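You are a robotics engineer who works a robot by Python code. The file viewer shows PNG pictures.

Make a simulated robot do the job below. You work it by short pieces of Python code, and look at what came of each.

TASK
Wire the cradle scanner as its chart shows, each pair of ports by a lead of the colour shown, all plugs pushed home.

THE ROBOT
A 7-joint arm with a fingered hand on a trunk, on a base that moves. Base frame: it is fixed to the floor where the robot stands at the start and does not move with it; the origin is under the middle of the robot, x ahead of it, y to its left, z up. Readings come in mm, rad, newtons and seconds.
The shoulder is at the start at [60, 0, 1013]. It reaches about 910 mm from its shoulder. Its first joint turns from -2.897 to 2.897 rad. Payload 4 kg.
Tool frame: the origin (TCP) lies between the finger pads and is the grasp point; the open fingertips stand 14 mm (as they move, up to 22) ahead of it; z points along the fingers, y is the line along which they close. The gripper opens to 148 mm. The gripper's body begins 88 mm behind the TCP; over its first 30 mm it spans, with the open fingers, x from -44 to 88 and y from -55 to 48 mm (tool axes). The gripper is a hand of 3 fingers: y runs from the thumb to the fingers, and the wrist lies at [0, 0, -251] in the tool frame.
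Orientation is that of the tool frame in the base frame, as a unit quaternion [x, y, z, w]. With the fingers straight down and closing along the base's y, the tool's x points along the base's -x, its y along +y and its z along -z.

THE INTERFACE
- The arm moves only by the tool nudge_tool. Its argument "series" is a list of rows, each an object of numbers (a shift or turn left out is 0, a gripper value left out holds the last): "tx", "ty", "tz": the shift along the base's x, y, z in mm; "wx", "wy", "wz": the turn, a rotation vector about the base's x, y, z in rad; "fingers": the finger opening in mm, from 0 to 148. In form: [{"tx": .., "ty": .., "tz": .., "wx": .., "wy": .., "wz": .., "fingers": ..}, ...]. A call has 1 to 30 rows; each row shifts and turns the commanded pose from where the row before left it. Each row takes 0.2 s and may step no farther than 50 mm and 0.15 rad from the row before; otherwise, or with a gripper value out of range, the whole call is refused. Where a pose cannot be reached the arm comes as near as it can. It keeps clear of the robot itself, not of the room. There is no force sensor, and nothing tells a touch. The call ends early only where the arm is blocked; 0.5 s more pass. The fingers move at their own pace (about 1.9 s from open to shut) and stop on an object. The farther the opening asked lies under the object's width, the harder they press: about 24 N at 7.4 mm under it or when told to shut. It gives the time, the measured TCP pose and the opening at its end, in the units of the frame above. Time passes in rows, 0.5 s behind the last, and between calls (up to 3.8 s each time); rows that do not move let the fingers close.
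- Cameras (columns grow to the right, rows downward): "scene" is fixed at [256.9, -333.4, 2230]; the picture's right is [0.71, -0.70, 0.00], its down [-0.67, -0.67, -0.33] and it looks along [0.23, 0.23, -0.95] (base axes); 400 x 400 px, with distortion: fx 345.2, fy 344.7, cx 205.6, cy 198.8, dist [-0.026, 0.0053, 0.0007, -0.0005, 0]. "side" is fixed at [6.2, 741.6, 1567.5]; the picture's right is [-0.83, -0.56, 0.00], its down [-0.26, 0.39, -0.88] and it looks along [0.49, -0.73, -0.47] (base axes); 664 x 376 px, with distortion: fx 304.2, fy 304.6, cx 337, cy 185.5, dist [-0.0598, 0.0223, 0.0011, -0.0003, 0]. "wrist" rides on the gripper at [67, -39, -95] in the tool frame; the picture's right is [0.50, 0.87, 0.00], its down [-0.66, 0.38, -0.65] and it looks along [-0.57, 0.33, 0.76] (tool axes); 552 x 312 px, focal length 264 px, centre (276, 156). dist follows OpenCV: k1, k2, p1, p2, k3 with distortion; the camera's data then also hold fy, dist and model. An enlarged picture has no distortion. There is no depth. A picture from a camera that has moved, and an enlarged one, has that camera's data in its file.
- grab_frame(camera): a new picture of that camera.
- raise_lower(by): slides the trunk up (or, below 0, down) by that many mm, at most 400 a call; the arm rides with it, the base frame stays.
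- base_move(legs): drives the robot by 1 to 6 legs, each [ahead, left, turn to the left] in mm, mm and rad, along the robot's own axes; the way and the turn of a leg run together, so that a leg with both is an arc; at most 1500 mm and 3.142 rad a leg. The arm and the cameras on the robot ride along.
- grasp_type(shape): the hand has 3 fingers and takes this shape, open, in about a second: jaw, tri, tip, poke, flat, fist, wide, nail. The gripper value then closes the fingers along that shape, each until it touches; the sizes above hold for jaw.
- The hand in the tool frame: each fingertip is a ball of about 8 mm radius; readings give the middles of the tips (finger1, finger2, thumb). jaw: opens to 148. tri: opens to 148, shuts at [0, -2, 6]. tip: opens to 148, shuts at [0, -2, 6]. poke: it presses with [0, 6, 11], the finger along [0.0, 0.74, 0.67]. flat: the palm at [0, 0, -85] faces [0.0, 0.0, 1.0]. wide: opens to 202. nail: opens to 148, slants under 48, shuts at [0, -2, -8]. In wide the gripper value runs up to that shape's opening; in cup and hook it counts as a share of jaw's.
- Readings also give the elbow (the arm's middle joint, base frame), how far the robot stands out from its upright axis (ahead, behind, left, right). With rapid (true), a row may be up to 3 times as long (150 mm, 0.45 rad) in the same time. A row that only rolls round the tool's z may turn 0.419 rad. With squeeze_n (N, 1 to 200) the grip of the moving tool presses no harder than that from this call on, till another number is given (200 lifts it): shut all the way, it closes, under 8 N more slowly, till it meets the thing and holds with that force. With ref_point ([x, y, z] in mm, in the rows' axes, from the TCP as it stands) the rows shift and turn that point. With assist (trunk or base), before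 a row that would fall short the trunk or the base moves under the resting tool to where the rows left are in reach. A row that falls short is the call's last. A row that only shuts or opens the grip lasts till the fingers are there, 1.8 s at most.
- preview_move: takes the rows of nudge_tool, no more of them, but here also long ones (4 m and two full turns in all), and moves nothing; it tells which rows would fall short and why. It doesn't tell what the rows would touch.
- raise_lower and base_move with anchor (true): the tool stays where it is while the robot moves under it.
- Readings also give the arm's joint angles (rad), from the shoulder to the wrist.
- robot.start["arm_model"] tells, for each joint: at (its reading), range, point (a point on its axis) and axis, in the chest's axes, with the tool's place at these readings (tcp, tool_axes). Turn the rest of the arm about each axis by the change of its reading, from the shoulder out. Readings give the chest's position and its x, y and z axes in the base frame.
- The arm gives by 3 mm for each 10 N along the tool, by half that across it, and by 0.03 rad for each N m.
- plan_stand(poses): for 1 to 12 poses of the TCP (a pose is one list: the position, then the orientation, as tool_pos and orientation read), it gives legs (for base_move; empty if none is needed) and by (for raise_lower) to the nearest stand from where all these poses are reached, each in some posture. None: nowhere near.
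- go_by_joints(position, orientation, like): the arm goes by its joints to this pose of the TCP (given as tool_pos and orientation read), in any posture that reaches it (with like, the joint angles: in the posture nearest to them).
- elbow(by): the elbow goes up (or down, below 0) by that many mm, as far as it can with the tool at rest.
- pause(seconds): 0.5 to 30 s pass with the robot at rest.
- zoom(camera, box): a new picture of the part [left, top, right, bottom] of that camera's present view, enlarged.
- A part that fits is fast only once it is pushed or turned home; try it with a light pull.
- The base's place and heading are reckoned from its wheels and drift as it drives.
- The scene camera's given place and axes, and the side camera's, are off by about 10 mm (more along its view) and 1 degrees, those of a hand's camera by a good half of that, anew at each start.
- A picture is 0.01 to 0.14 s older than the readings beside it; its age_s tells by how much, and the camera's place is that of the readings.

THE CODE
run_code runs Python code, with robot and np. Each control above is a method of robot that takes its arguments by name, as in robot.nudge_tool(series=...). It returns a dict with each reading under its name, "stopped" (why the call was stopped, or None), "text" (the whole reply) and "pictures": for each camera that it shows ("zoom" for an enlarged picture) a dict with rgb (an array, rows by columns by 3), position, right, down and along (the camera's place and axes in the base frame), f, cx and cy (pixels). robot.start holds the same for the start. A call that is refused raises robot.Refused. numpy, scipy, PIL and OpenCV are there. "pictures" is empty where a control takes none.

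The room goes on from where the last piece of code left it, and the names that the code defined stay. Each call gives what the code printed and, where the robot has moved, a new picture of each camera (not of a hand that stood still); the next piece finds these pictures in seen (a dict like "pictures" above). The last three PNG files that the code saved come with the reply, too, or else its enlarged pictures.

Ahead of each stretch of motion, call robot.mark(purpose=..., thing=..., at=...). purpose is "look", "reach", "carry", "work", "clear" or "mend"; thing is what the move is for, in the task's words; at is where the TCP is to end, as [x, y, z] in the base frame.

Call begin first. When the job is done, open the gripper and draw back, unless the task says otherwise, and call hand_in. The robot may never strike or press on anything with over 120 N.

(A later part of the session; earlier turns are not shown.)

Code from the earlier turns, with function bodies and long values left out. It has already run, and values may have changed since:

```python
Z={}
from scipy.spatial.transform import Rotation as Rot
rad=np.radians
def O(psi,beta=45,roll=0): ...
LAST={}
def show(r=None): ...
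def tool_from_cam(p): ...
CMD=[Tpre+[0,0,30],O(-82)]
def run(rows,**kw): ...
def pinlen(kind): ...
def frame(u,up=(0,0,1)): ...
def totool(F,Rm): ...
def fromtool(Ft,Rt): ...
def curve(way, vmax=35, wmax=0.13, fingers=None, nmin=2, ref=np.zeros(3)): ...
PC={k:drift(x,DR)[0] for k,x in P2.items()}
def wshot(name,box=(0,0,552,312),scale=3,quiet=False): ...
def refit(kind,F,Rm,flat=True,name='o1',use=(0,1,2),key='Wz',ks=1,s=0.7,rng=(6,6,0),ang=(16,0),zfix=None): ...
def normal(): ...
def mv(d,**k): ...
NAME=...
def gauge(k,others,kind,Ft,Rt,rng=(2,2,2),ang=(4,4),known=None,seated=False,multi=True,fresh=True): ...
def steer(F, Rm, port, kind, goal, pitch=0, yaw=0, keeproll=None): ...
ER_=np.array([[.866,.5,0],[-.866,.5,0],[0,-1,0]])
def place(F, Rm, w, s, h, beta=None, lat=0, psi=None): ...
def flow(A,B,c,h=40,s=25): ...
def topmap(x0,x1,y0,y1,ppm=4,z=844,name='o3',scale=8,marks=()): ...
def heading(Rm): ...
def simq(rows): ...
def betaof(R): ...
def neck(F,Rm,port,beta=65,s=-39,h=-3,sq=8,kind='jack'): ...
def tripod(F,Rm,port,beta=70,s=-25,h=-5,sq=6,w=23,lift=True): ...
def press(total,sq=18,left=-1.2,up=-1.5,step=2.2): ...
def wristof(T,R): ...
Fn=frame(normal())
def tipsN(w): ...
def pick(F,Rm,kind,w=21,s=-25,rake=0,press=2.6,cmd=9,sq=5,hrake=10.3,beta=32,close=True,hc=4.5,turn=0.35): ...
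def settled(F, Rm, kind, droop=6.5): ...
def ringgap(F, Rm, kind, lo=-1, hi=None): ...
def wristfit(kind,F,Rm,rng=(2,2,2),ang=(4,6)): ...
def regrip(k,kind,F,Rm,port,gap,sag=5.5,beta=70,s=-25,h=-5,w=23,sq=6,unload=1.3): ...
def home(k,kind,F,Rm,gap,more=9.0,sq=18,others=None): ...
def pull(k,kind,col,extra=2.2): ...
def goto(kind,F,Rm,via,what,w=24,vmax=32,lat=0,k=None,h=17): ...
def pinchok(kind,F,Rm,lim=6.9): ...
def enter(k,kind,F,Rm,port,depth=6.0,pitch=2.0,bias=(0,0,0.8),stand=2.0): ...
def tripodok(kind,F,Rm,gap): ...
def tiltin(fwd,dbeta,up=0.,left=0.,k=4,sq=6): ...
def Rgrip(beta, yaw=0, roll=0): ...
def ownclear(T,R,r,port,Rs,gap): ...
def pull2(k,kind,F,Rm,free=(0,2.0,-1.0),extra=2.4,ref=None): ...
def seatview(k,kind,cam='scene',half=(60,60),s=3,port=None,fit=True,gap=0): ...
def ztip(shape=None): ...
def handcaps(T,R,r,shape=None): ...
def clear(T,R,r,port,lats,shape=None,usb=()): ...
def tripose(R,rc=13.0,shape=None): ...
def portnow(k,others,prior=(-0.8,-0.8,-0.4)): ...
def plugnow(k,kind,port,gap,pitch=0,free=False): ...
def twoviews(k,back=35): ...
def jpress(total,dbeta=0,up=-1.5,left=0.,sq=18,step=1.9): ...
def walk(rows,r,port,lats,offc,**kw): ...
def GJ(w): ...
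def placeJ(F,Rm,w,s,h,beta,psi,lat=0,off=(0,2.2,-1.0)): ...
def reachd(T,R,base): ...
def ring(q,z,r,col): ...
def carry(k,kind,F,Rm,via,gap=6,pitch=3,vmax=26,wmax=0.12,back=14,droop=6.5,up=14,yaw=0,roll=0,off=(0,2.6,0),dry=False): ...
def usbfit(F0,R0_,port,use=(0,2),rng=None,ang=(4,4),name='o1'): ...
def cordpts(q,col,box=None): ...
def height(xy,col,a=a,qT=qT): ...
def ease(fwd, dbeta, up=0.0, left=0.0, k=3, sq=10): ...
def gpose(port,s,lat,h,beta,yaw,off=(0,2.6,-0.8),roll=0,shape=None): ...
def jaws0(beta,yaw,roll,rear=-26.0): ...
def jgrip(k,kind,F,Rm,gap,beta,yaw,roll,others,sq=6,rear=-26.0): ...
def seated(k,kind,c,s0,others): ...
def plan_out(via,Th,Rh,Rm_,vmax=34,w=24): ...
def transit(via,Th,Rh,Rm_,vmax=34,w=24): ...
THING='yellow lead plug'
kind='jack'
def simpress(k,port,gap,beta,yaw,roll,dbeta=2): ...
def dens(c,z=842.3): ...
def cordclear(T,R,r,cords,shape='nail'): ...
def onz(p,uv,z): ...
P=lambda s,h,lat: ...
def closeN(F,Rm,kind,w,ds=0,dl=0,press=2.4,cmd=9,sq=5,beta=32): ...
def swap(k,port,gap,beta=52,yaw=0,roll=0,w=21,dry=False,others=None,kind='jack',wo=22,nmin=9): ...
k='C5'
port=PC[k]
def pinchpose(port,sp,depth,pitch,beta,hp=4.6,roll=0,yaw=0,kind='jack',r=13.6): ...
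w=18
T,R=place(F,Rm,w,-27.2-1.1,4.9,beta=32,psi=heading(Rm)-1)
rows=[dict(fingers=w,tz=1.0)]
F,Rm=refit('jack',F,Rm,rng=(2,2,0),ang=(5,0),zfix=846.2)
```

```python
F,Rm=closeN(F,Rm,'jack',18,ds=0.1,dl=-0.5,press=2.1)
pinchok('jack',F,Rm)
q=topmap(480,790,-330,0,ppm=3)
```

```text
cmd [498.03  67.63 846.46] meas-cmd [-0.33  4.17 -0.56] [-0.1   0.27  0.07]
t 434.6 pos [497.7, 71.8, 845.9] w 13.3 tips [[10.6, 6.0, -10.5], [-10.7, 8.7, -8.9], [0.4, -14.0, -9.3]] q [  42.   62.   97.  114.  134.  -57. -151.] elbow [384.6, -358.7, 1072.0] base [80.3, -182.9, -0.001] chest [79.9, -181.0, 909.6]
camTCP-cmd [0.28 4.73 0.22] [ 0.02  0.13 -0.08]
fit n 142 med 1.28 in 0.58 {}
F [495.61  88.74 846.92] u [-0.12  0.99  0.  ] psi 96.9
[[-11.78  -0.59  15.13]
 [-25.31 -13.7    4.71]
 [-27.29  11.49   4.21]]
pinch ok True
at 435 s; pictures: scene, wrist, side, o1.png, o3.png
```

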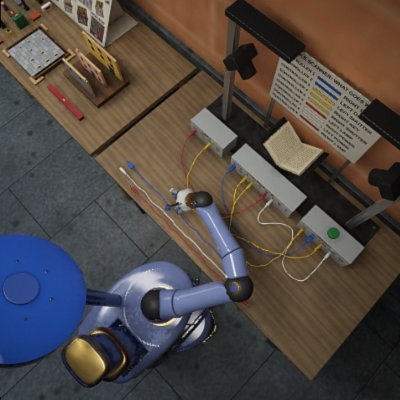

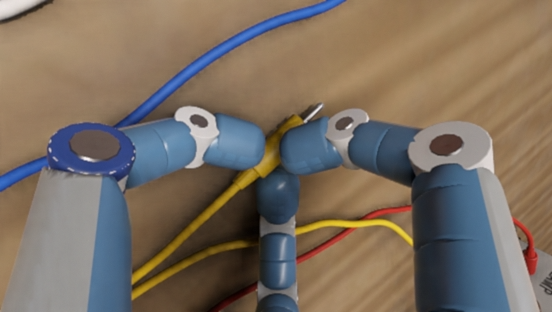

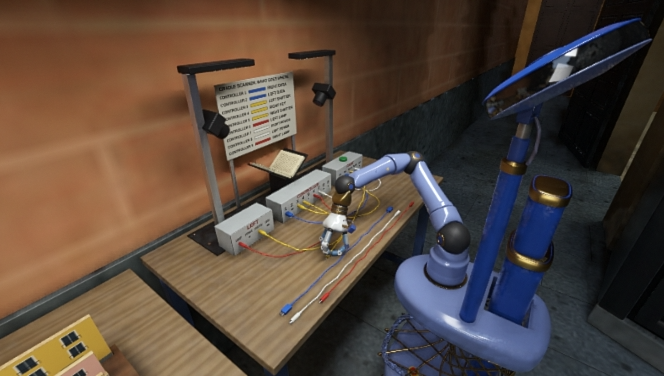

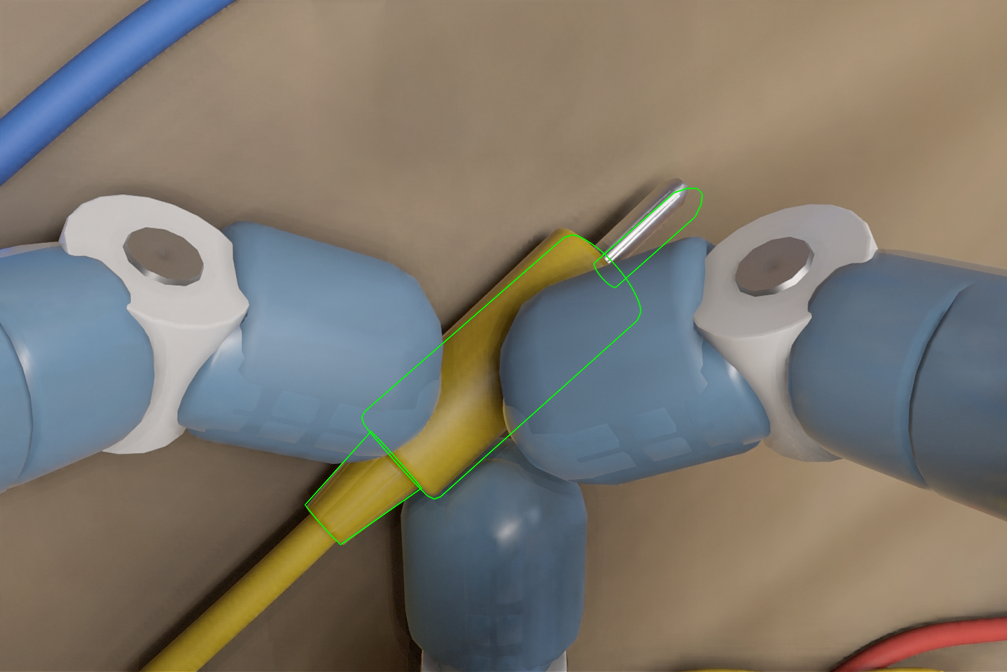

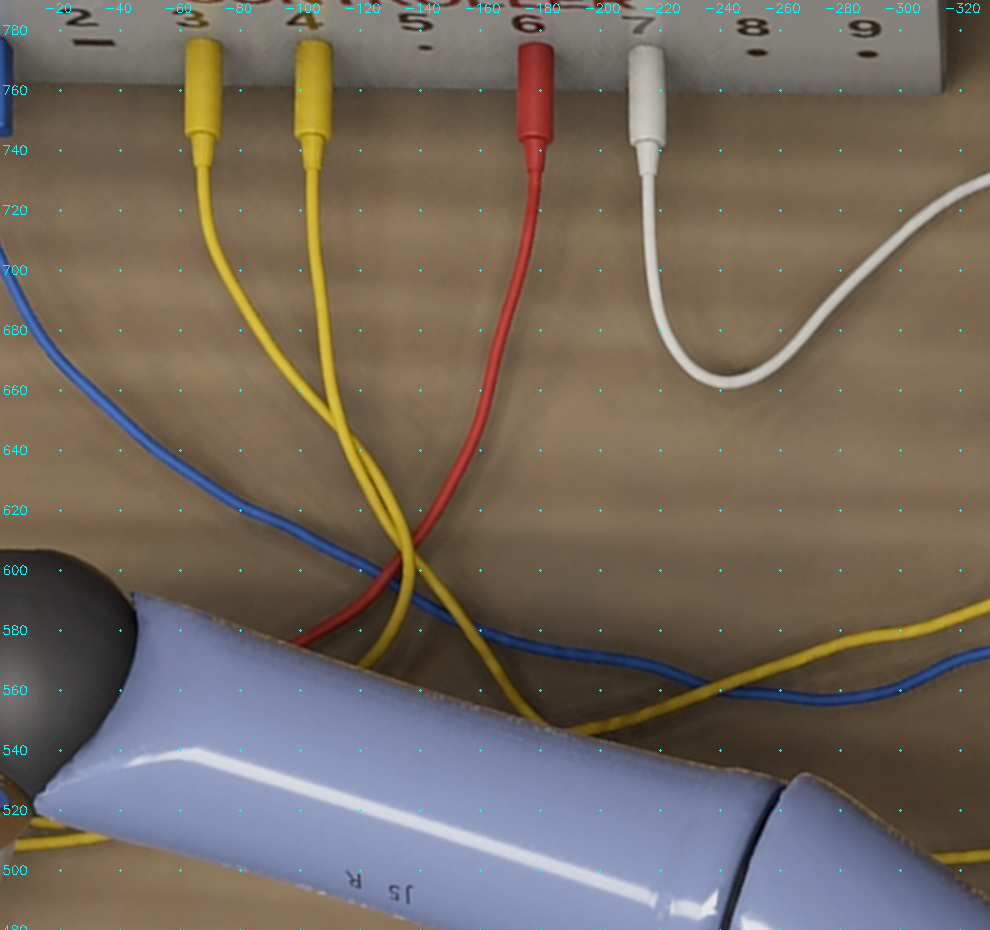

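```python
F,Rm=refit('jack',F+np.array([-0.9,0,-0.5]),frame(np.array([np.cos(rad(100.5)),np.sin(rad(100.5)),0])),rng=None,zfix=846.2)
k='C5'; others=['C8','C2']
via=[((545,70,892),O(76,33)),((625,-35,912),O(42,34)),((685,-130,906),O(8,34))]
rows=carry(k,kind,F,Rm,via,gap=5,pitch=0.5,droop=2,up=10,roll=0,back=16,dry=True,off=(-0.5,3.2,-1.2))
print(simq(rows).round(0)[::3])
walk(rows,13.5,PC[k],[72,36,-36,-72],np.array([-0.5,3.2,-1.2]),shape='nail')
```

```text
fit n 144 med 0.49 in 0.88 {}
F [494.66  88.54 845.95] u [-0.16  0.99 -0.  ] psi 99.5
[[-11.79  -1.03  16.07]
 [-25.86 -13.53   5.62]
 [-26.72  11.72   5.11]]
19 rows; beta 34.5 q [[66.0, 42.0, 99.0, 115.0, 135.0, -44.0, -116.0], [39.0, 31.0, 60.0, 100.0, 123.0, -39.0, -71.0]] max step 8.9
[[  43.   62.   98.  114.  135.  -58. -152.]
 [  49.   56.  100.  114.  136.  -54. -141.]
 [  57.   49.  100.  114.  136.  -49. -128.]
 [  66.   42.   99.  115.  135.  -44. -116.]
 [  70.   32.   93.  115.  135.  -38. -100.]
 [  58.   24.   76.  111.  132.  -36.  -83.]
 [  39.   31.   60.  100.  123.  -39.  -71.]]
{72: (99.0, 99.0), 36: (99.0, 99.0), -36: (99.0, 99.0), -72: (99.0, 99.0), 'table': 2.3, 'panel': 201.3}
{72: (99.0, 99.0), 36: (99.0, 99.0), -36: (99.0, 99.0), -72: (99.0, 99.0), 'table': 11.2, 'panel': 202.0}
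{72: (99.0, 99.0), 36: (99.0, 99.0), -36: (99.0, 99.0), -72: (99.0, 99.0), 'table': 26.4, 'panel': 200.2}
{72: (99.0, 99.0), 36: (99.0, 99.0), -36: (99.0, 99.0), -72: (99.0, 99.0), 'table': 37.7, 'panel': 189.2}
{72: (99.0, 89.8), 36: (99.0, 99.0), -36: (99.0, 99.0), -72: (99.0, 99.0), 'table': 45.5, 'panel': 178.7}
{72: (99.0, 80.1), 36: (99.0, 99.0), -36: (99.0, 99.0), -72: (99.0, 99.0), 'table': 51.3, 'panel': 172.7}
{72: (99.0, 72.4), 36: (99.0, 87.0), -36: (99.0, 99.0), -72: (99.0, 99.0), 'table': 56.5, 'panel': 166.9}
{72: (99.0, 66.7), 36: (99.0, 76.0), -36: (99.0, 99.0), -72: (99.0, 99.0), 'table': 60.8, 'panel': 161.5}
{72: (99.0, 58.2), 36: (99.0, 68.8), -36: (99.0, 99.0), -72: (99.0, 99.0), 'table': 63.8, 'panel': 155.4}
{72: (99.0, 55.1), 36: (99.0, 57.4), -36: (99.0, 89.2), -72: (99.0, 99.0), 'table': 65.3, 'panel': 141.9}
{72: (99.0, 52.2), 36: (99.0, 50.7), -36: (99.0, 78.5), -72: (99.0, 99.0), 'table': 65.3, 'panel': 129.7}
{72: (98.1, 53.2), 36: (99.0, 46.6), -36: (99.0, 69.9), -72: (99.0, 88.4), 'table': 64.7, 'panel': 119.2}
{72: (91.7, 52.2), 36: (89.9, 43.8), -36: (99.0, 57.3), -72: (99.0, 78.0), 'table': 63.6, 'panel': 109.1}
{72: (87.9, 52.1), 36: (79.6, 41.4), -36: (97.3, 46.9), -72: (99.0, 68.8), 'table': 62.1, 'panel': 98.1}
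{72: (84.4, 49.6), 36: (69.9, 36.2), -36: (83.6, 38.9), -72: (98.8, 58.6), 'table': 60.2, 'panel': 84.9}
{72: (77.7, 43.4), 36: (57.0, 27.7), -36: (64.6, 28.5), -72: (82.6, 47.6), 'table': 55.3, 'panel': 67.3}
{72: (62.8, 35.5), 36: (40.7, 12.0), -36: (40.8, 11.2), -72: (60.3, 33.2), 'table': 43.9, 'panel': 44.1}
{72: (41.7, 23.6), 36: (19.9, -0.9), -36: (19.6, -1.2), -72: (41.9, 24.3), 'table': 35.8, 'panel': 19.3}
{72: (34.3, 20.3), 36: (9.3, -3.8), -36: (9.2, -4.4), -72: (33.9, 20.8), 'table': 34.4, 'panel': 6.5}
at 435 s; pictures: scene, wrist, side, o1.png
```

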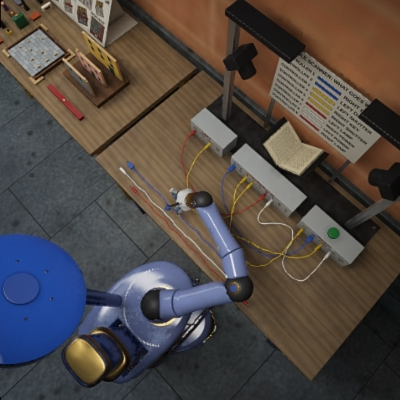

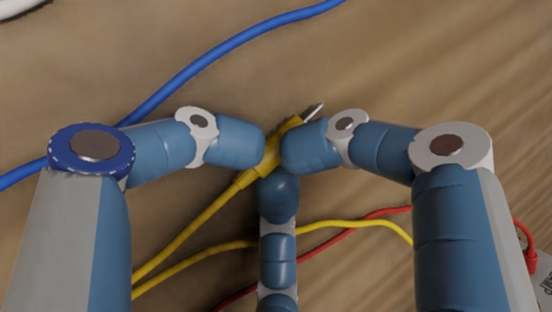

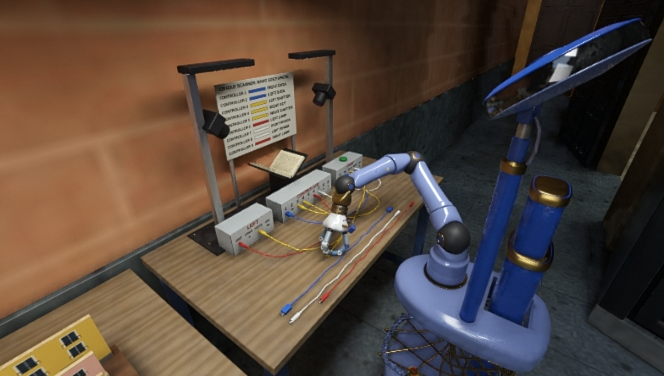

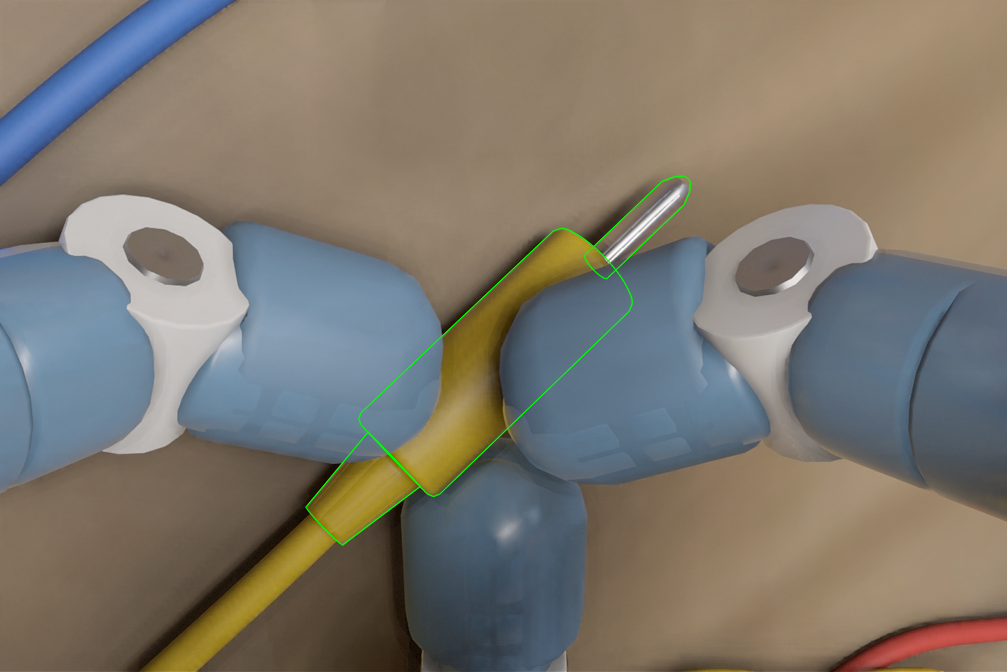

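```python
via=[((545,70,892),O(76,33)),((625,-35,912),O(42,34)),((690,-133,908),O(7,34)),((735,-149,890),O(-1.5,34.3))]
Ft,Rt=carry(k,kind,F,Rm,via,gap=5,pitch=0.5,droop=2,up=10,roll=0,back=5,off=(-0.5,3.2,-1.6),vmax=25)
F,Rm,port,e=gauge(k,['C8'],kind,Ft,Rt,rng=(3,3,3),ang=(10,10))
```

```text
20 rows; beta 34.5 q [[66.0, 40.0, 98.0, 115.0, 135.0, -43.0, -114.0], [39.0, 31.0, 60.0, 100.0, 123.0, -39.0, -71.0]] max step 8.2
cmd [ 726.82 -151.06  882.55] meas-cmd [-3.32  5.26 -1.45] [ 0.32 -0.28  0.06]
t 439.1 pos [723.5, -145.8, 881.1] w 10.1 tips [[8.3, 5.0, -12.0], [-10.1, 7.9, -8.5], [0.0, -12.6, -8.2]] q [ 39.  31.  60. 101. 122. -39. -69.] elbow [307.6, -275.3, 1190.1] base [80.2, -182.9, -0.001] chest [81.2, -181.2, 910.9]
camTCP-cmd [-2.91  6.16 -0.74] [ 0.13 -0.15  0.  ]
   C5 q 1.0 grow 0.04 on z [-2.49  0.16  0.  ] 
   C8 q 1.0 grow -0.01 on z [-2.25 -0.69  0.  ] 
fit n 143 med 0.49 in 0.89 {}
wrist TIP (in,left,up) [-4.93  5.28 -2.32] yaw,pitch [ 5.67 -1.79] roll -0.2
fit n 182 med 0.52 in 0.9 {}
three TIP (in,left,up) [-4.94  5.54 -1.92] yaw,pitch [ 6.15 -1.07] roll -0.1
shift [-2.78  0.55  0.58] in tool [13.24  3.2  12.31] [0.77 0.28 0.58]
[[-17.34  -1.69  17.75]
 [-28.6  -11.88   6.41]
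 [-26.44  10.85   5.38]]
at 439 s; pictures: scene, wrist, side, o2.png, o1.png
```

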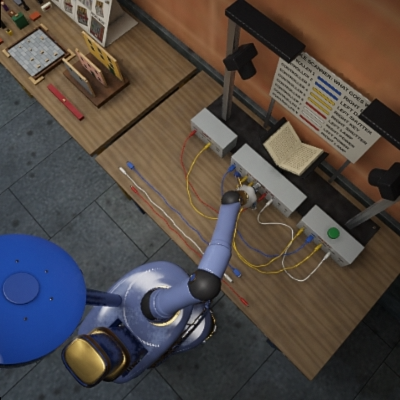

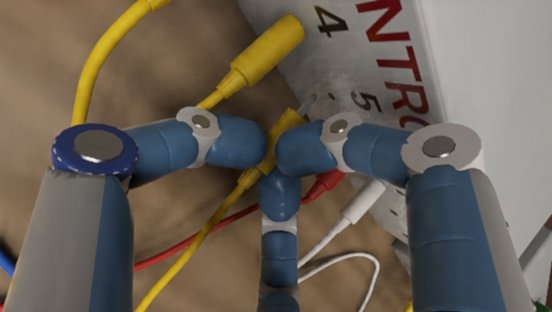

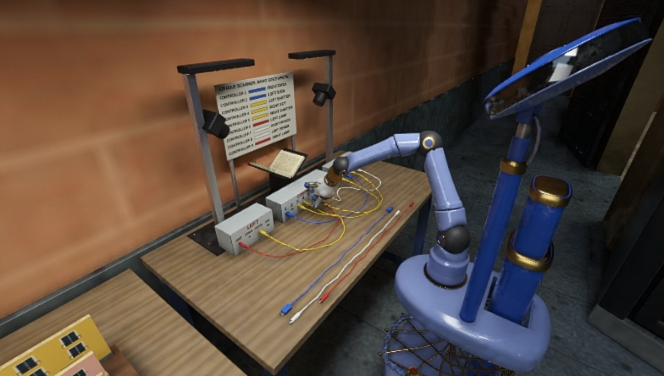

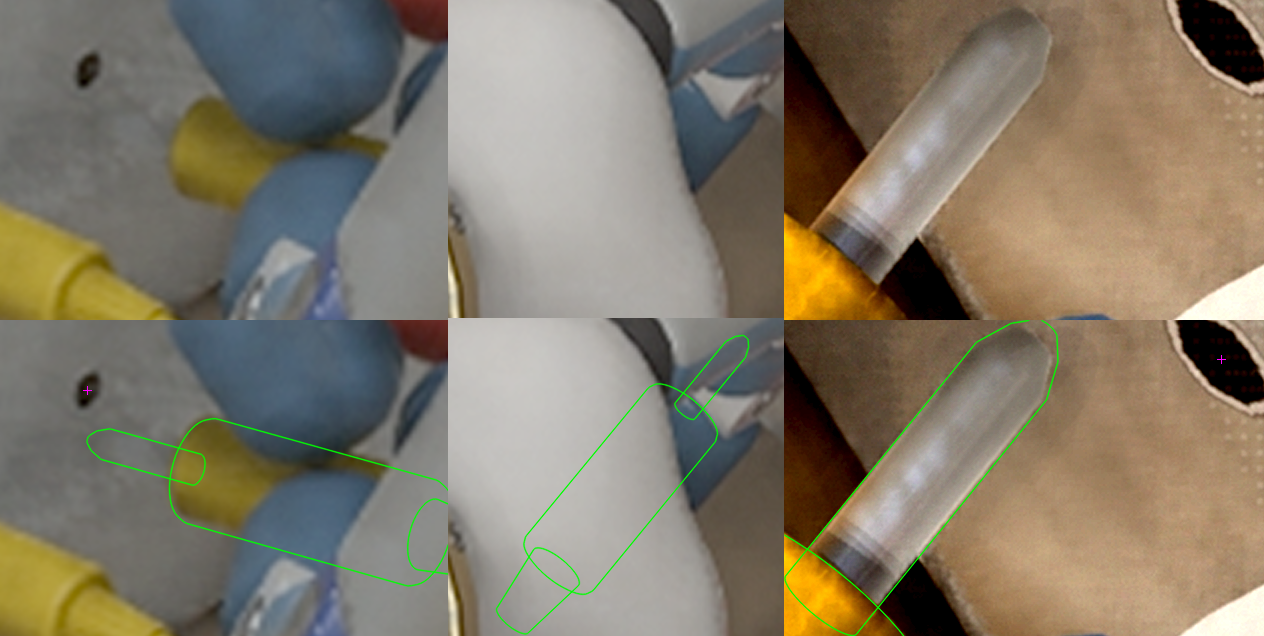

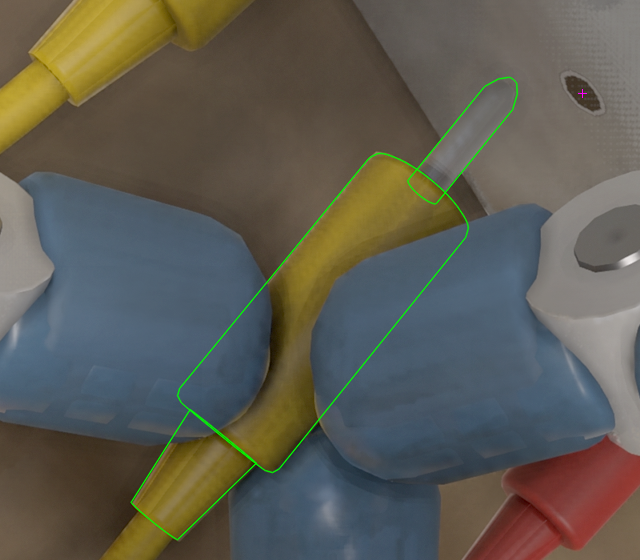

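```python
T,R=tool_from_cam(Z['Wz']); off=T-CMD[0]; Roff=R@CMD[1].T
print('hand heading',np.degrees(np.arctan2(*( (R@ER_[0])@Fn)[[1,0]])).round(1),betaof(R))
for yw in (0,2,3,4,6):
    for pit in (0,-1.5):
        P_,R_,tip_t=steer(F,Rm,port,kind,(5,0,0),pitch=pit,yaw=yw)
        print(yw,pit,round(betaof(R_),1),clear(P_-R_@tip_t+off,Roff@R_,13.3,port,[36,-36],shape='nail'))
```

```text
hand heading -1.9 34.64245446055326
0 0 35.6 {36: (-1.9, -5.2), -36: (5.6, -2.2), 'table': 36.3, 'panel': -1.9}
0 -1.5 34.1 {36: (-1.4, -4.0), -36: (5.9, -1.0), 'table': 37.5, 'panel': -3.3}
2 0 35.6 {36: (-0.2, -4.2), -36: (3.8, -3.7), 'table': 36.3, 'panel': -2.1}
2 -1.5 34.1 {36: (0.2, -3.1), -36: (4.2, -2.3), 'table': 37.5, 'panel': -3.4}
3 0 35.6 {36: (0.6, -3.5), -36: (2.9, -4.3), 'table': 36.3, 'panel': -2.2}
3 -1.5 34.1 {36: (1.1, -2.5), -36: (3.3, -2.9), 'table': 37.5, 'panel': -3.5}
4 0 35.6 {36: (1.5, -2.8), -36: (2.0, -4.8), 'table': 36.3, 'panel': -2.3}
4 -1.5 34.1 {36: (1.8, -1.9), -36: (2.4, -3.3), 'table': 37.5, 'panel': -3.6}
6 0 35.6 {36: (3.1, -1.3), -36: (0.2, -5.5), 'table': 36.3, 'panel': -2.4}
6 -1.5 34.1 {36: (3.5, -0.5), -36: (0.7, -3.9), 'table': 37.5, 'panel': -3.8}
at 439 s; pictures: none, as the robot has not moved
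```

```python
def enter(k,kind,F,Rm,port,depth=6.0,pitch=2.0,bias=(0,0,0.8),stand=2.0,yaw=0):
    Ft,Rt=totool(F,Rm)
    P_,R_,tip_t=steer(F+Fn@np.array(bias,float),Rm,port,kind,(-stand,0,0),pitch=pitch,yaw=yaw)
    robot.mark(purpose='work',thing=THING+' into '+NAME[k],at=(P_-R_@tip_t+normal()*(stand+depth)).tolist())
    m=max(2,int(np.ceil((stand+depth-1)/2)))
    run(curve([(P_,R_)],vmax=4.5,wmax=0.05,ref=tip_t)+[mv((1,0,0))]+[mv(((stand+depth-1)/m,0,0))]*m); show(); wshot('Wz',(160,60,400,220),6)
    F,Rm=fromtool(Ft,Rt); out=wristfit(kind,F-Rm[:,0]*1.5,Rm,rng=(4,2,2),ang=(6,8))
    twoviews(k,back=28)
    return out
F,Rm,port,gap=enter(k,kind,F-Rm[:,0]*0.3,Rm,port,depth=6.2,pitch=-0.5,yaw=4,bias=(0,0.3,0),stand=2.5)
```

```text
cmd [ 738.   -155.86  884.14] meas-cmd [-2.8   5.56 -1.14] [-0.18 -0.14 -0.25]
t 440.9 pos [735.2, -150.3, 883.0] w 9.0 tips [[9.3, 4.5, -8.4], [-12.6, 7.2, -6.8], [-0.1, -13.5, -8.4]] q [ 37.  32.  58.  98. 121. -41. -67.] elbow [313.8, -273.1, 1187.1] base [80.1, -182.9, -0.001] chest [80.8, -181.2, 910.9]
camTCP-cmd [-1.78  4.69 -0.19] [-0.19 -0.14 -0.23]
fit n 95 med 0.46 in 1.0 {}
rim: score 0.13 gap 12.5 offset 0.2 -0.4
yaw,pitch [2.21 2.67]
[[ -9.18  -0.5   15.6 ]
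 [-24.59 -12.22   4.88]
 [-22.31  11.87   6.28]]
at 441 s; pictures: scene, wrist, side, o1.png, o2.png
```

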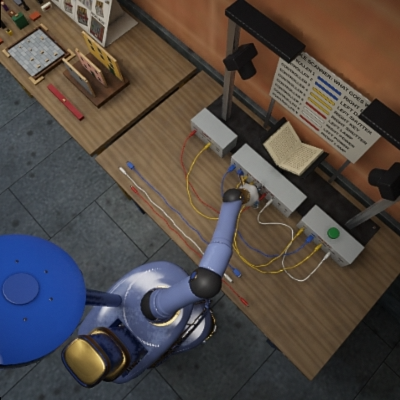

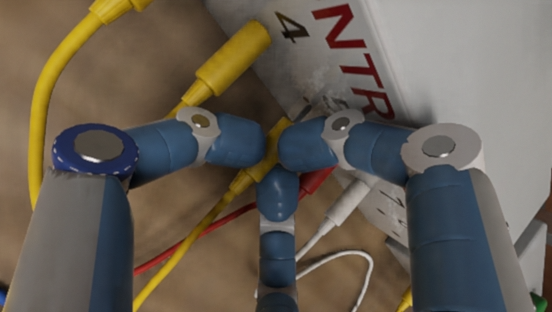

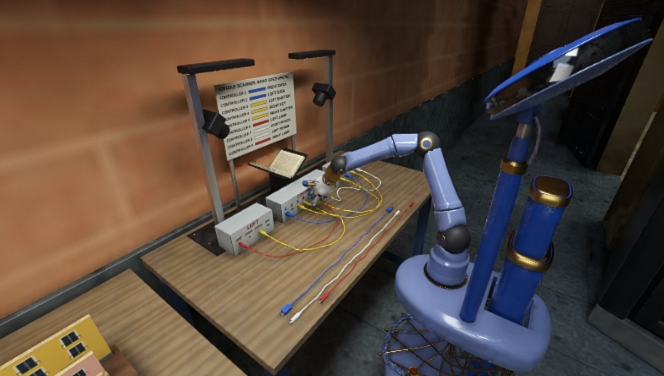

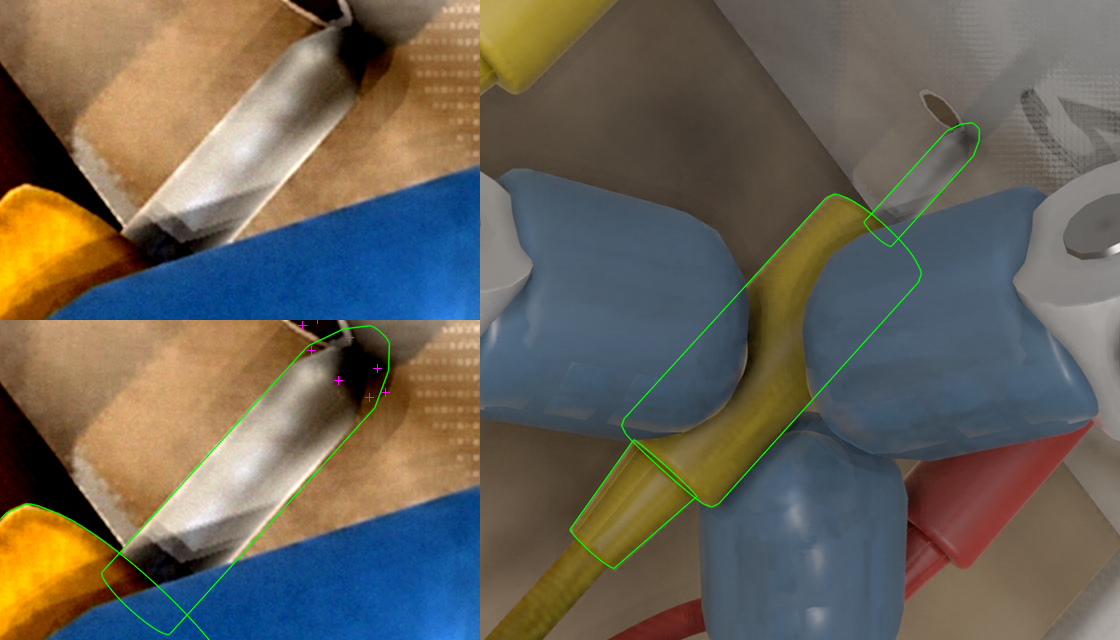

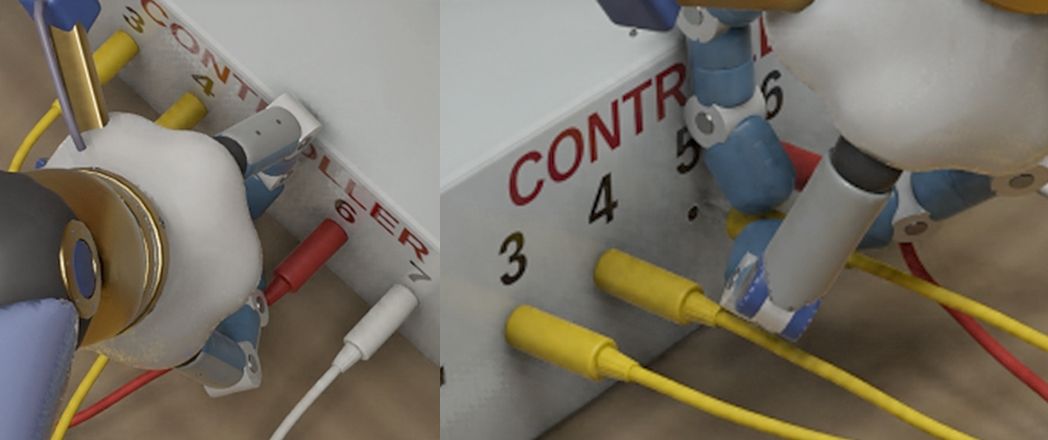

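```python
Ft,Rt=totool(F,Rm)
F,Rm,port,e=gauge(k,['C8'],kind,Ft,Rt,rng=None)
T,R=tool_from_cam(Z['Wz']); off=T-CMD[0]; Roff=R@CMD[1].T
print('hand heading',np.degrees(np.arctan2(*( (R@ER_[0])@Fn)[[1,0]])).round(1),betaof(R), 'pinch',(T+R@np.array(LAST['fingertips'])[1:].mean(0)-port)@Fn, clear(T,R,13.5,port,[36,-36],shape='nail'))
for d,pitch,b in ((0,3,35.5),(2.5,3,35.5),(2.5,1,33.5),(3,-3,38),(4,-5,40),(5,-6,41),(5,-7,42),(5,-7,39)):
    print(d,pitch,b,clear(*pinchpose(port,-23.5,d,pitch,b,hp=5.4),13.5,port,[36],shape='nail'))
```

```text
camTCP-cmd [-1.78  4.69 -0.19] [-0.19 -0.14 -0.23]
   C5 q 1.0 grow 0.03 on z [-0.73 -0.13  0.  ] 
   C8 q 1.0 grow -0.0 on z [-0.71  0.07  0.  ] 
fit n 144 med 0.49 in 0.92 {}
wrist TIP (in,left,up) [ 1.03 -3.19  1.21] yaw,pitch [1.3  1.18] roll -0.6
fit n 173 med 0.48 in 0.92 {}
three TIP (in,left,up) [ 1.04 -3.43  0.84] yaw,pitch [0.77 0.39] roll -0.7
shift [-0.64 -0.25 -0.2 ] in tool [ 8.88  2.9  10.36] [0.75 0.33 0.57]
[[ -9.82  -0.24  16.07]
 [-24.49 -12.33   4.74]
 [-22.88  11.8    6.23]]
hand heading -4.2 35.2282707062431 pinch [-36.67  -4.2    6.07] {36: (1.9, -1.4), -36: (1.9, -3.3), 'table': 37.1, 'panel': -3.2}
0 3 35.5 {36: (1.8, -5.2), 'table': 34.1, 'panel': -2.1}
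2.5 3 35.5 {36: (-0.1, -5.3), 'table': 34.2, 'panel': -4.6}
2.5 1 33.5 {36: (0.4, -3.9), 'table': 35.6, 'panel': -6.4}
3 -3 38 {36: (0.4, -2.9), 'table': 37.6, 'panel': -4.0}
4 -5 40 {36: (-0.0, -2.5), 'table': 38.2, 'panel': -4.1}
5 -6 41 {36: (-0.6, -2.4), 'table': 38.5, 'panel': -4.6}
5 -7 42 {36: (-0.5, -2.1), 'table': 38.8, 'panel': -4.2}
5 -7 39 {36: (-0.0, -1.5), 'table': 39.5, 'panel': -6.0}
at 441 s; pictures: o2.png, o1.png
```

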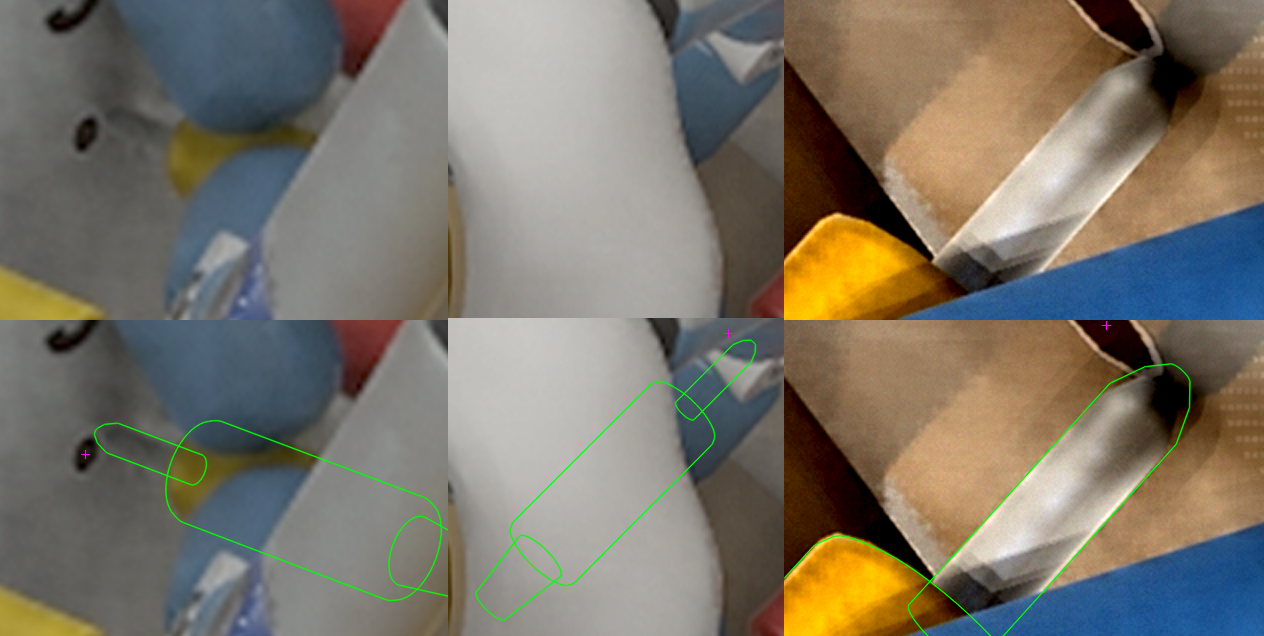

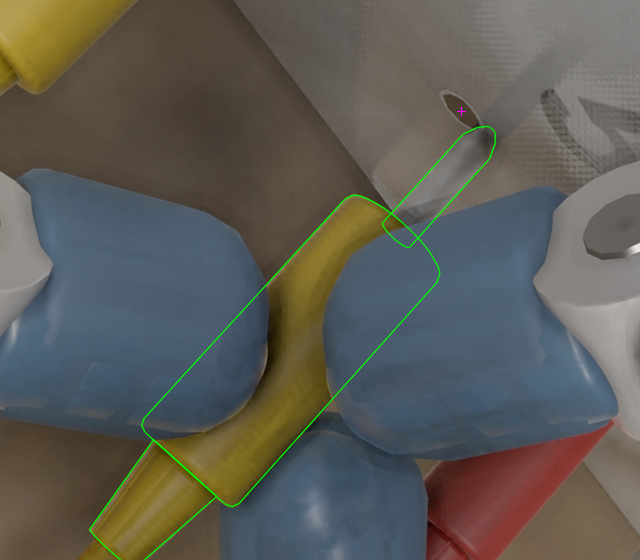

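```python
Ft,Rt=totool(F,Rm)
P_,R_,tip_t=steer(F,Rm,port,kind,(-1.3,0,0),pitch=1.5,yaw=2.3)
robot.mark(purpose='mend',thing=THING+': line the pin up with '+NAME[k],at=(P_-R_@tip_t).tolist())
t0=CMD[0]+CMD[1]@tip_t
run(curve([(t0-normal()*2.6+(P_-t0)*[0,0.2,0.2],CMD[1].copy()),(P_,R_)],vmax=2.6,wmax=0.04,ref=tip_t)); show()
F,Rm,port,e=gauge(k,['C8'],kind,Ft,Rt,rng=(2,2,2),ang=(4,4))
```

```text
cmd [ 735.69 -153.12  882.78] meas-cmd [-0.29  3.52 -0.58] [-0.18  0.11 -0.34]
t 442.2 pos [735.4, -149.6, 882.2] w 9.6 tips [[11.0, 6.8, -9.2], [-12.4, 7.6, -8.3], [-0.3, -12.4, -7.7]] q [ 38.  31.  59. 100. 120. -39. -67.] elbow [308.3, -276.1, 1191.2] base [80.3, -182.9, -0.001] chest [81.3, -181.3, 910.9]
camTCP-cmd [-0.31  4.54  0.77] [-0.23  0.22 -0.28]
   C5 q 0.84 grow 0.04 on z [-1.05  0.32  0.  ] 
   C8 q 1.0 grow 0.02 on z [-0.81 -1.13  0.  ] 
fit n 147 med 0.48 in 0.92 {}
wrist TIP (in,left,up) [ 1.4  -2.23 -0.87] yaw,pitch [1.56 0.36] roll -0.7
fit n 177 med 0.5 in 0.94 {}
three TIP (in,left,up) [ 1.4  -2.19 -0.81] yaw,pitch [1.58 0.37] roll -0.8
shift [-1.55  1.05  1.14] in tool [ 8.76  3.48 10.6 ] [0.74 0.34 0.58]
[[ -8.7   -1.03  18.2 ]
 [-25.24 -12.23   5.96]
 [-22.72  11.01   5.66]]
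at 442 s; pictures: scene, wrist, side, o2.png, o1.png
```

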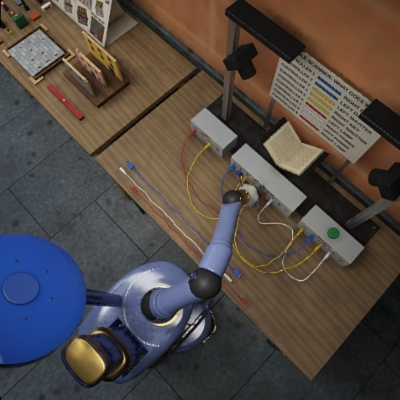

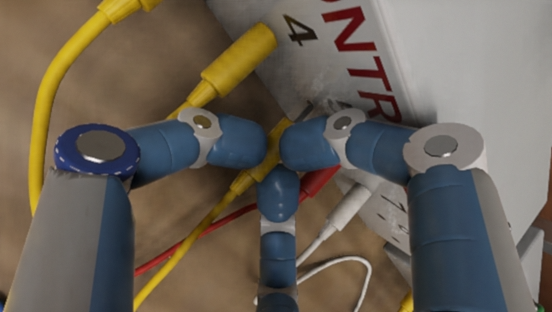

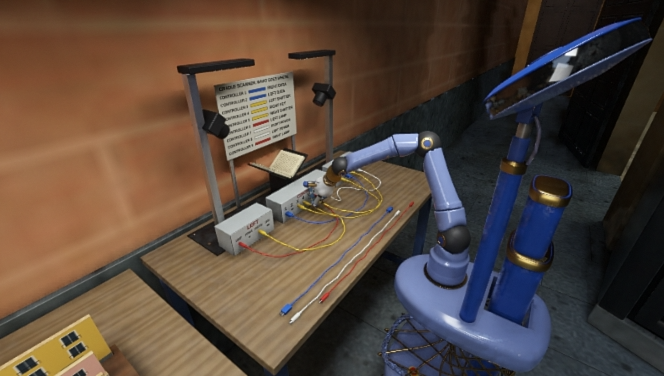

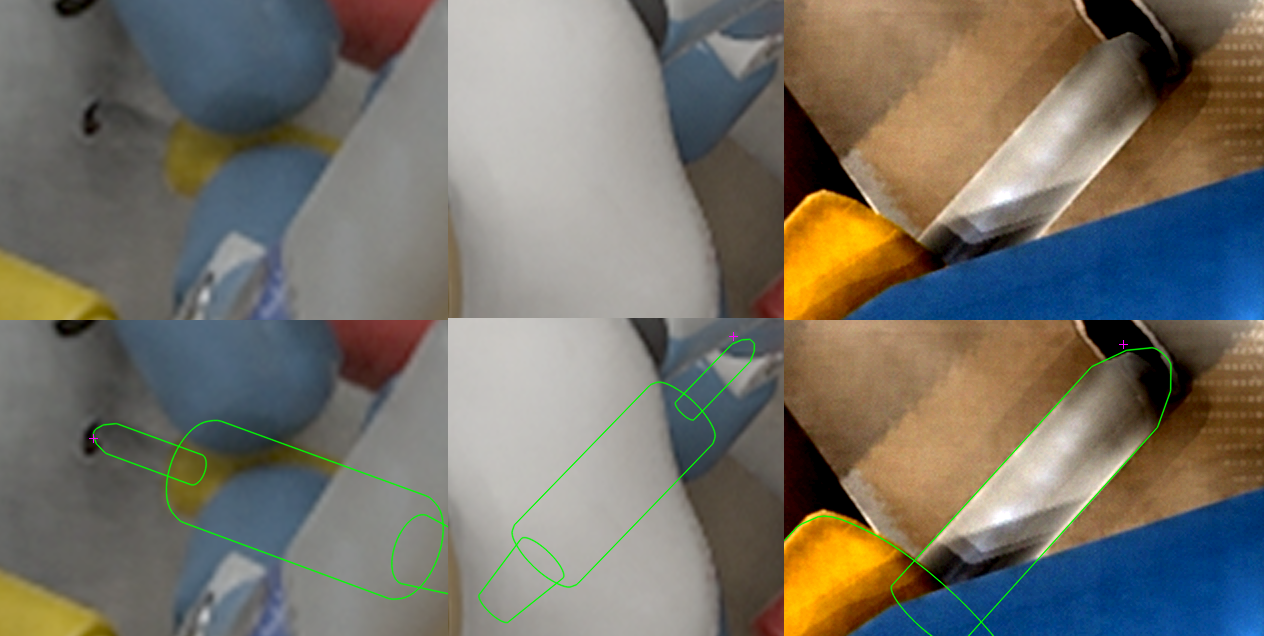

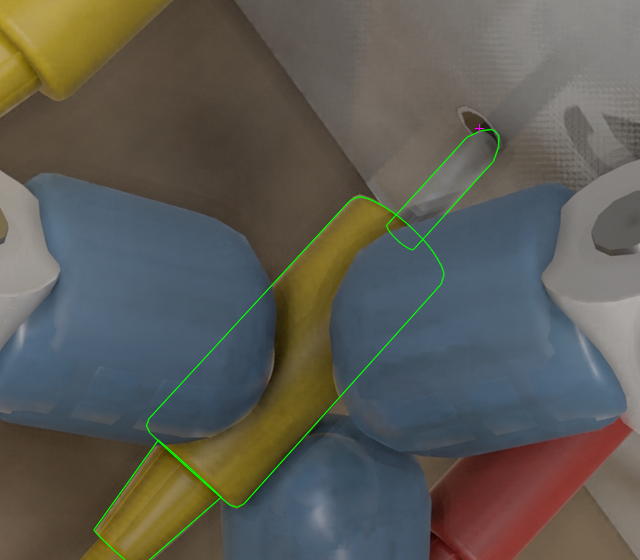

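```python
Ft,Rt=totool(F,Rm)
robot.mark(purpose='work',thing=THING+' into '+NAME[k],at=(CMD[0]+Fn@np.array([4.5,1.1,0])).tolist())
run([mv((0,1.1,0.1)),mv((1.5,0,0.1)),mv((1.5,0,0)),mv((1.4,0,0))]); show(); wshot('Wz',(160,60,400,220),6)
F,Rm=fromtool(Ft,Rt); F,Rm,port2,gap=wristfit(kind,F-Rm[:,0]*0.5,Rm,rng=(3,2,2),ang=(4,5))
twoviews(k,back=28)
```

```text
cmd [ 740.1  -152.09  882.98] meas-cmd [-2.5   3.79  0.42] [-0.17 -0.36 -0.03]
t 443.3 pos [737.6, -148.3, 883.4] w 8.6 tips [[7.9, 3.7, -9.3], [-12.2, 7.7, -7.2], [-0.3, -12.4, -7.7]] q [ 37.  31.  58. 100. 119. -38. -67.] elbow [310.8, -274.5, 1186.7] base [80.1, -182.9, -0.001] chest [80.9, -182.2, 910.0]
camTCP-cmd [-3.68  5.85  1.14] [-0.2  -0.34  0.02]
fit n 90 med 0.4 in 0.98 {}
rim: score 0.42 gap 10.5 offset 0.6 0.4
yaw,pitch [3.42 3.87]
[[-11.05   0.6   15.91]
 [-24.23 -11.72   5.95]
 [-21.87  11.53   6.29]]
at 443 s; pictures: scene, wrist, side, o1.png, o2.png
```

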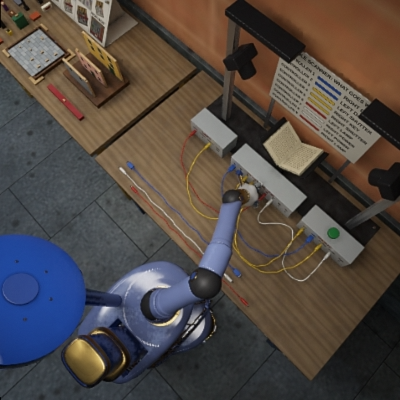

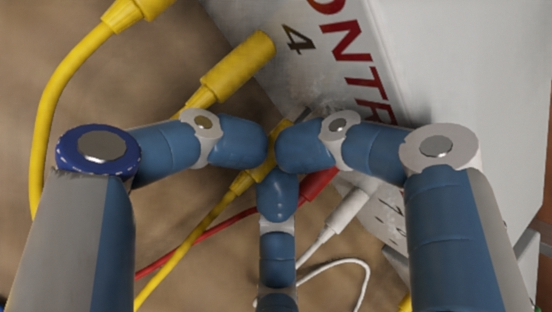

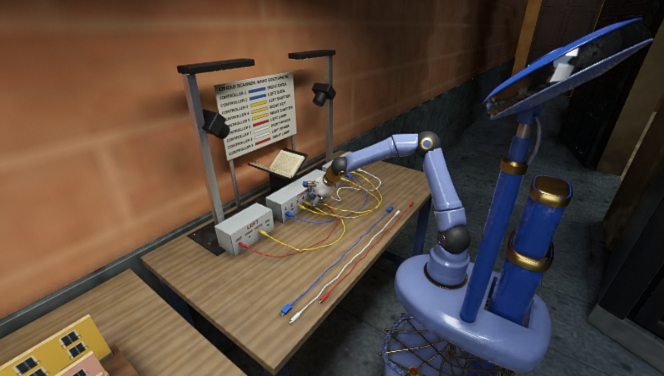

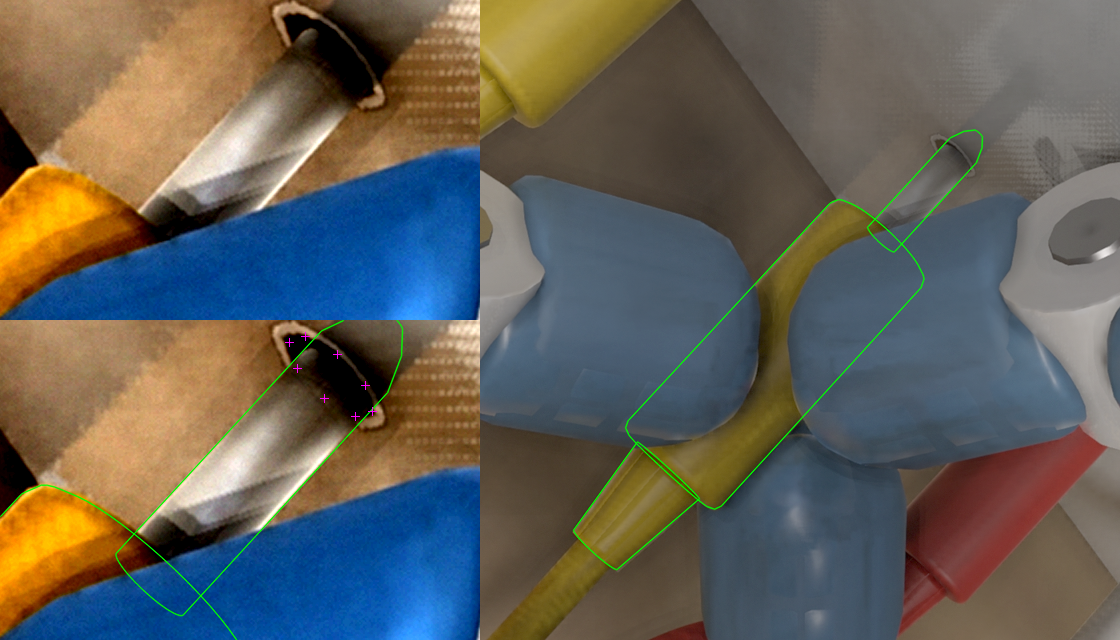

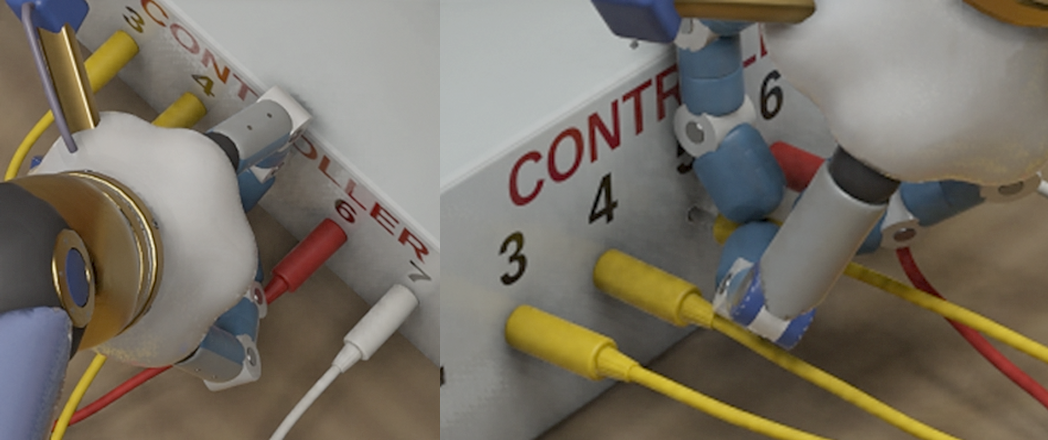

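```python
ease(1.5,5,up=3.8,k=4,sq=8)
wshot('Wz',(160,60,400,220),6)
F,Rm,port2,gap=wristfit(kind,F+normal()*1.5,Rm@Rot.from_euler('y',5,degrees=True).as_matrix(),rng=(3,2,2),ang=(5,6))
twoviews(k,back=28)
T,R=tool_from_cam(Z['Wz']); print(betaof(R),'pinch',(T+R@np.array(LAST['fingertips'])[1:].mean(0)-port2)@Fn,[clear(T,R,r_,port2,[36,-36],shape='nail') for r_ in (13.5,16)])
```

```text
cmd [ 741.36 -152.1   887.61] meas-cmd [-1.86  4.3  -0.81] [ 0.16  0.02 -0.18]
t 444.5 pos [739.5, -147.8, 886.8] w 8.4 tips [[8.7, 5.7, -9.0], [-12.2, 6.8, -7.2], [0.0, -13.0, -7.0]] q [ 37.  28.  56. 103. 114. -32. -59.] elbow [302.6, -263.4, 1198.1] base [80.3, -182.9, -0.001] chest [82.1, -182.7, 910.8]
camTCP-cmd [-2.48  4.05 -0.56] [ 0.03  0.14 -0.19]
fit n 100 med 0.44 in 0.93 {}
rim: score 0.43 gap 9.5 offset -0.2 -0.4
yaw,pitch [ 3.17 -1.27]
[[-11.35  -0.87  19.54]
 [-24.22 -10.96   6.36]
 [-21.22  12.1    6.74]]
41.026976092500604 pinch [-32.05  -1.     7.66] [{36: (-1.3, -2.7), -36: (0.5, -2.6), 'table': 38.3, 'panel': -3.7}, {36: (-2.2, -4.3), -36: (-0.2, -4.0), 'table': 37.4, 'panel': -5.6}]
at 445 s; pictures: scene, wrist, side, o1.png, o2.png
```

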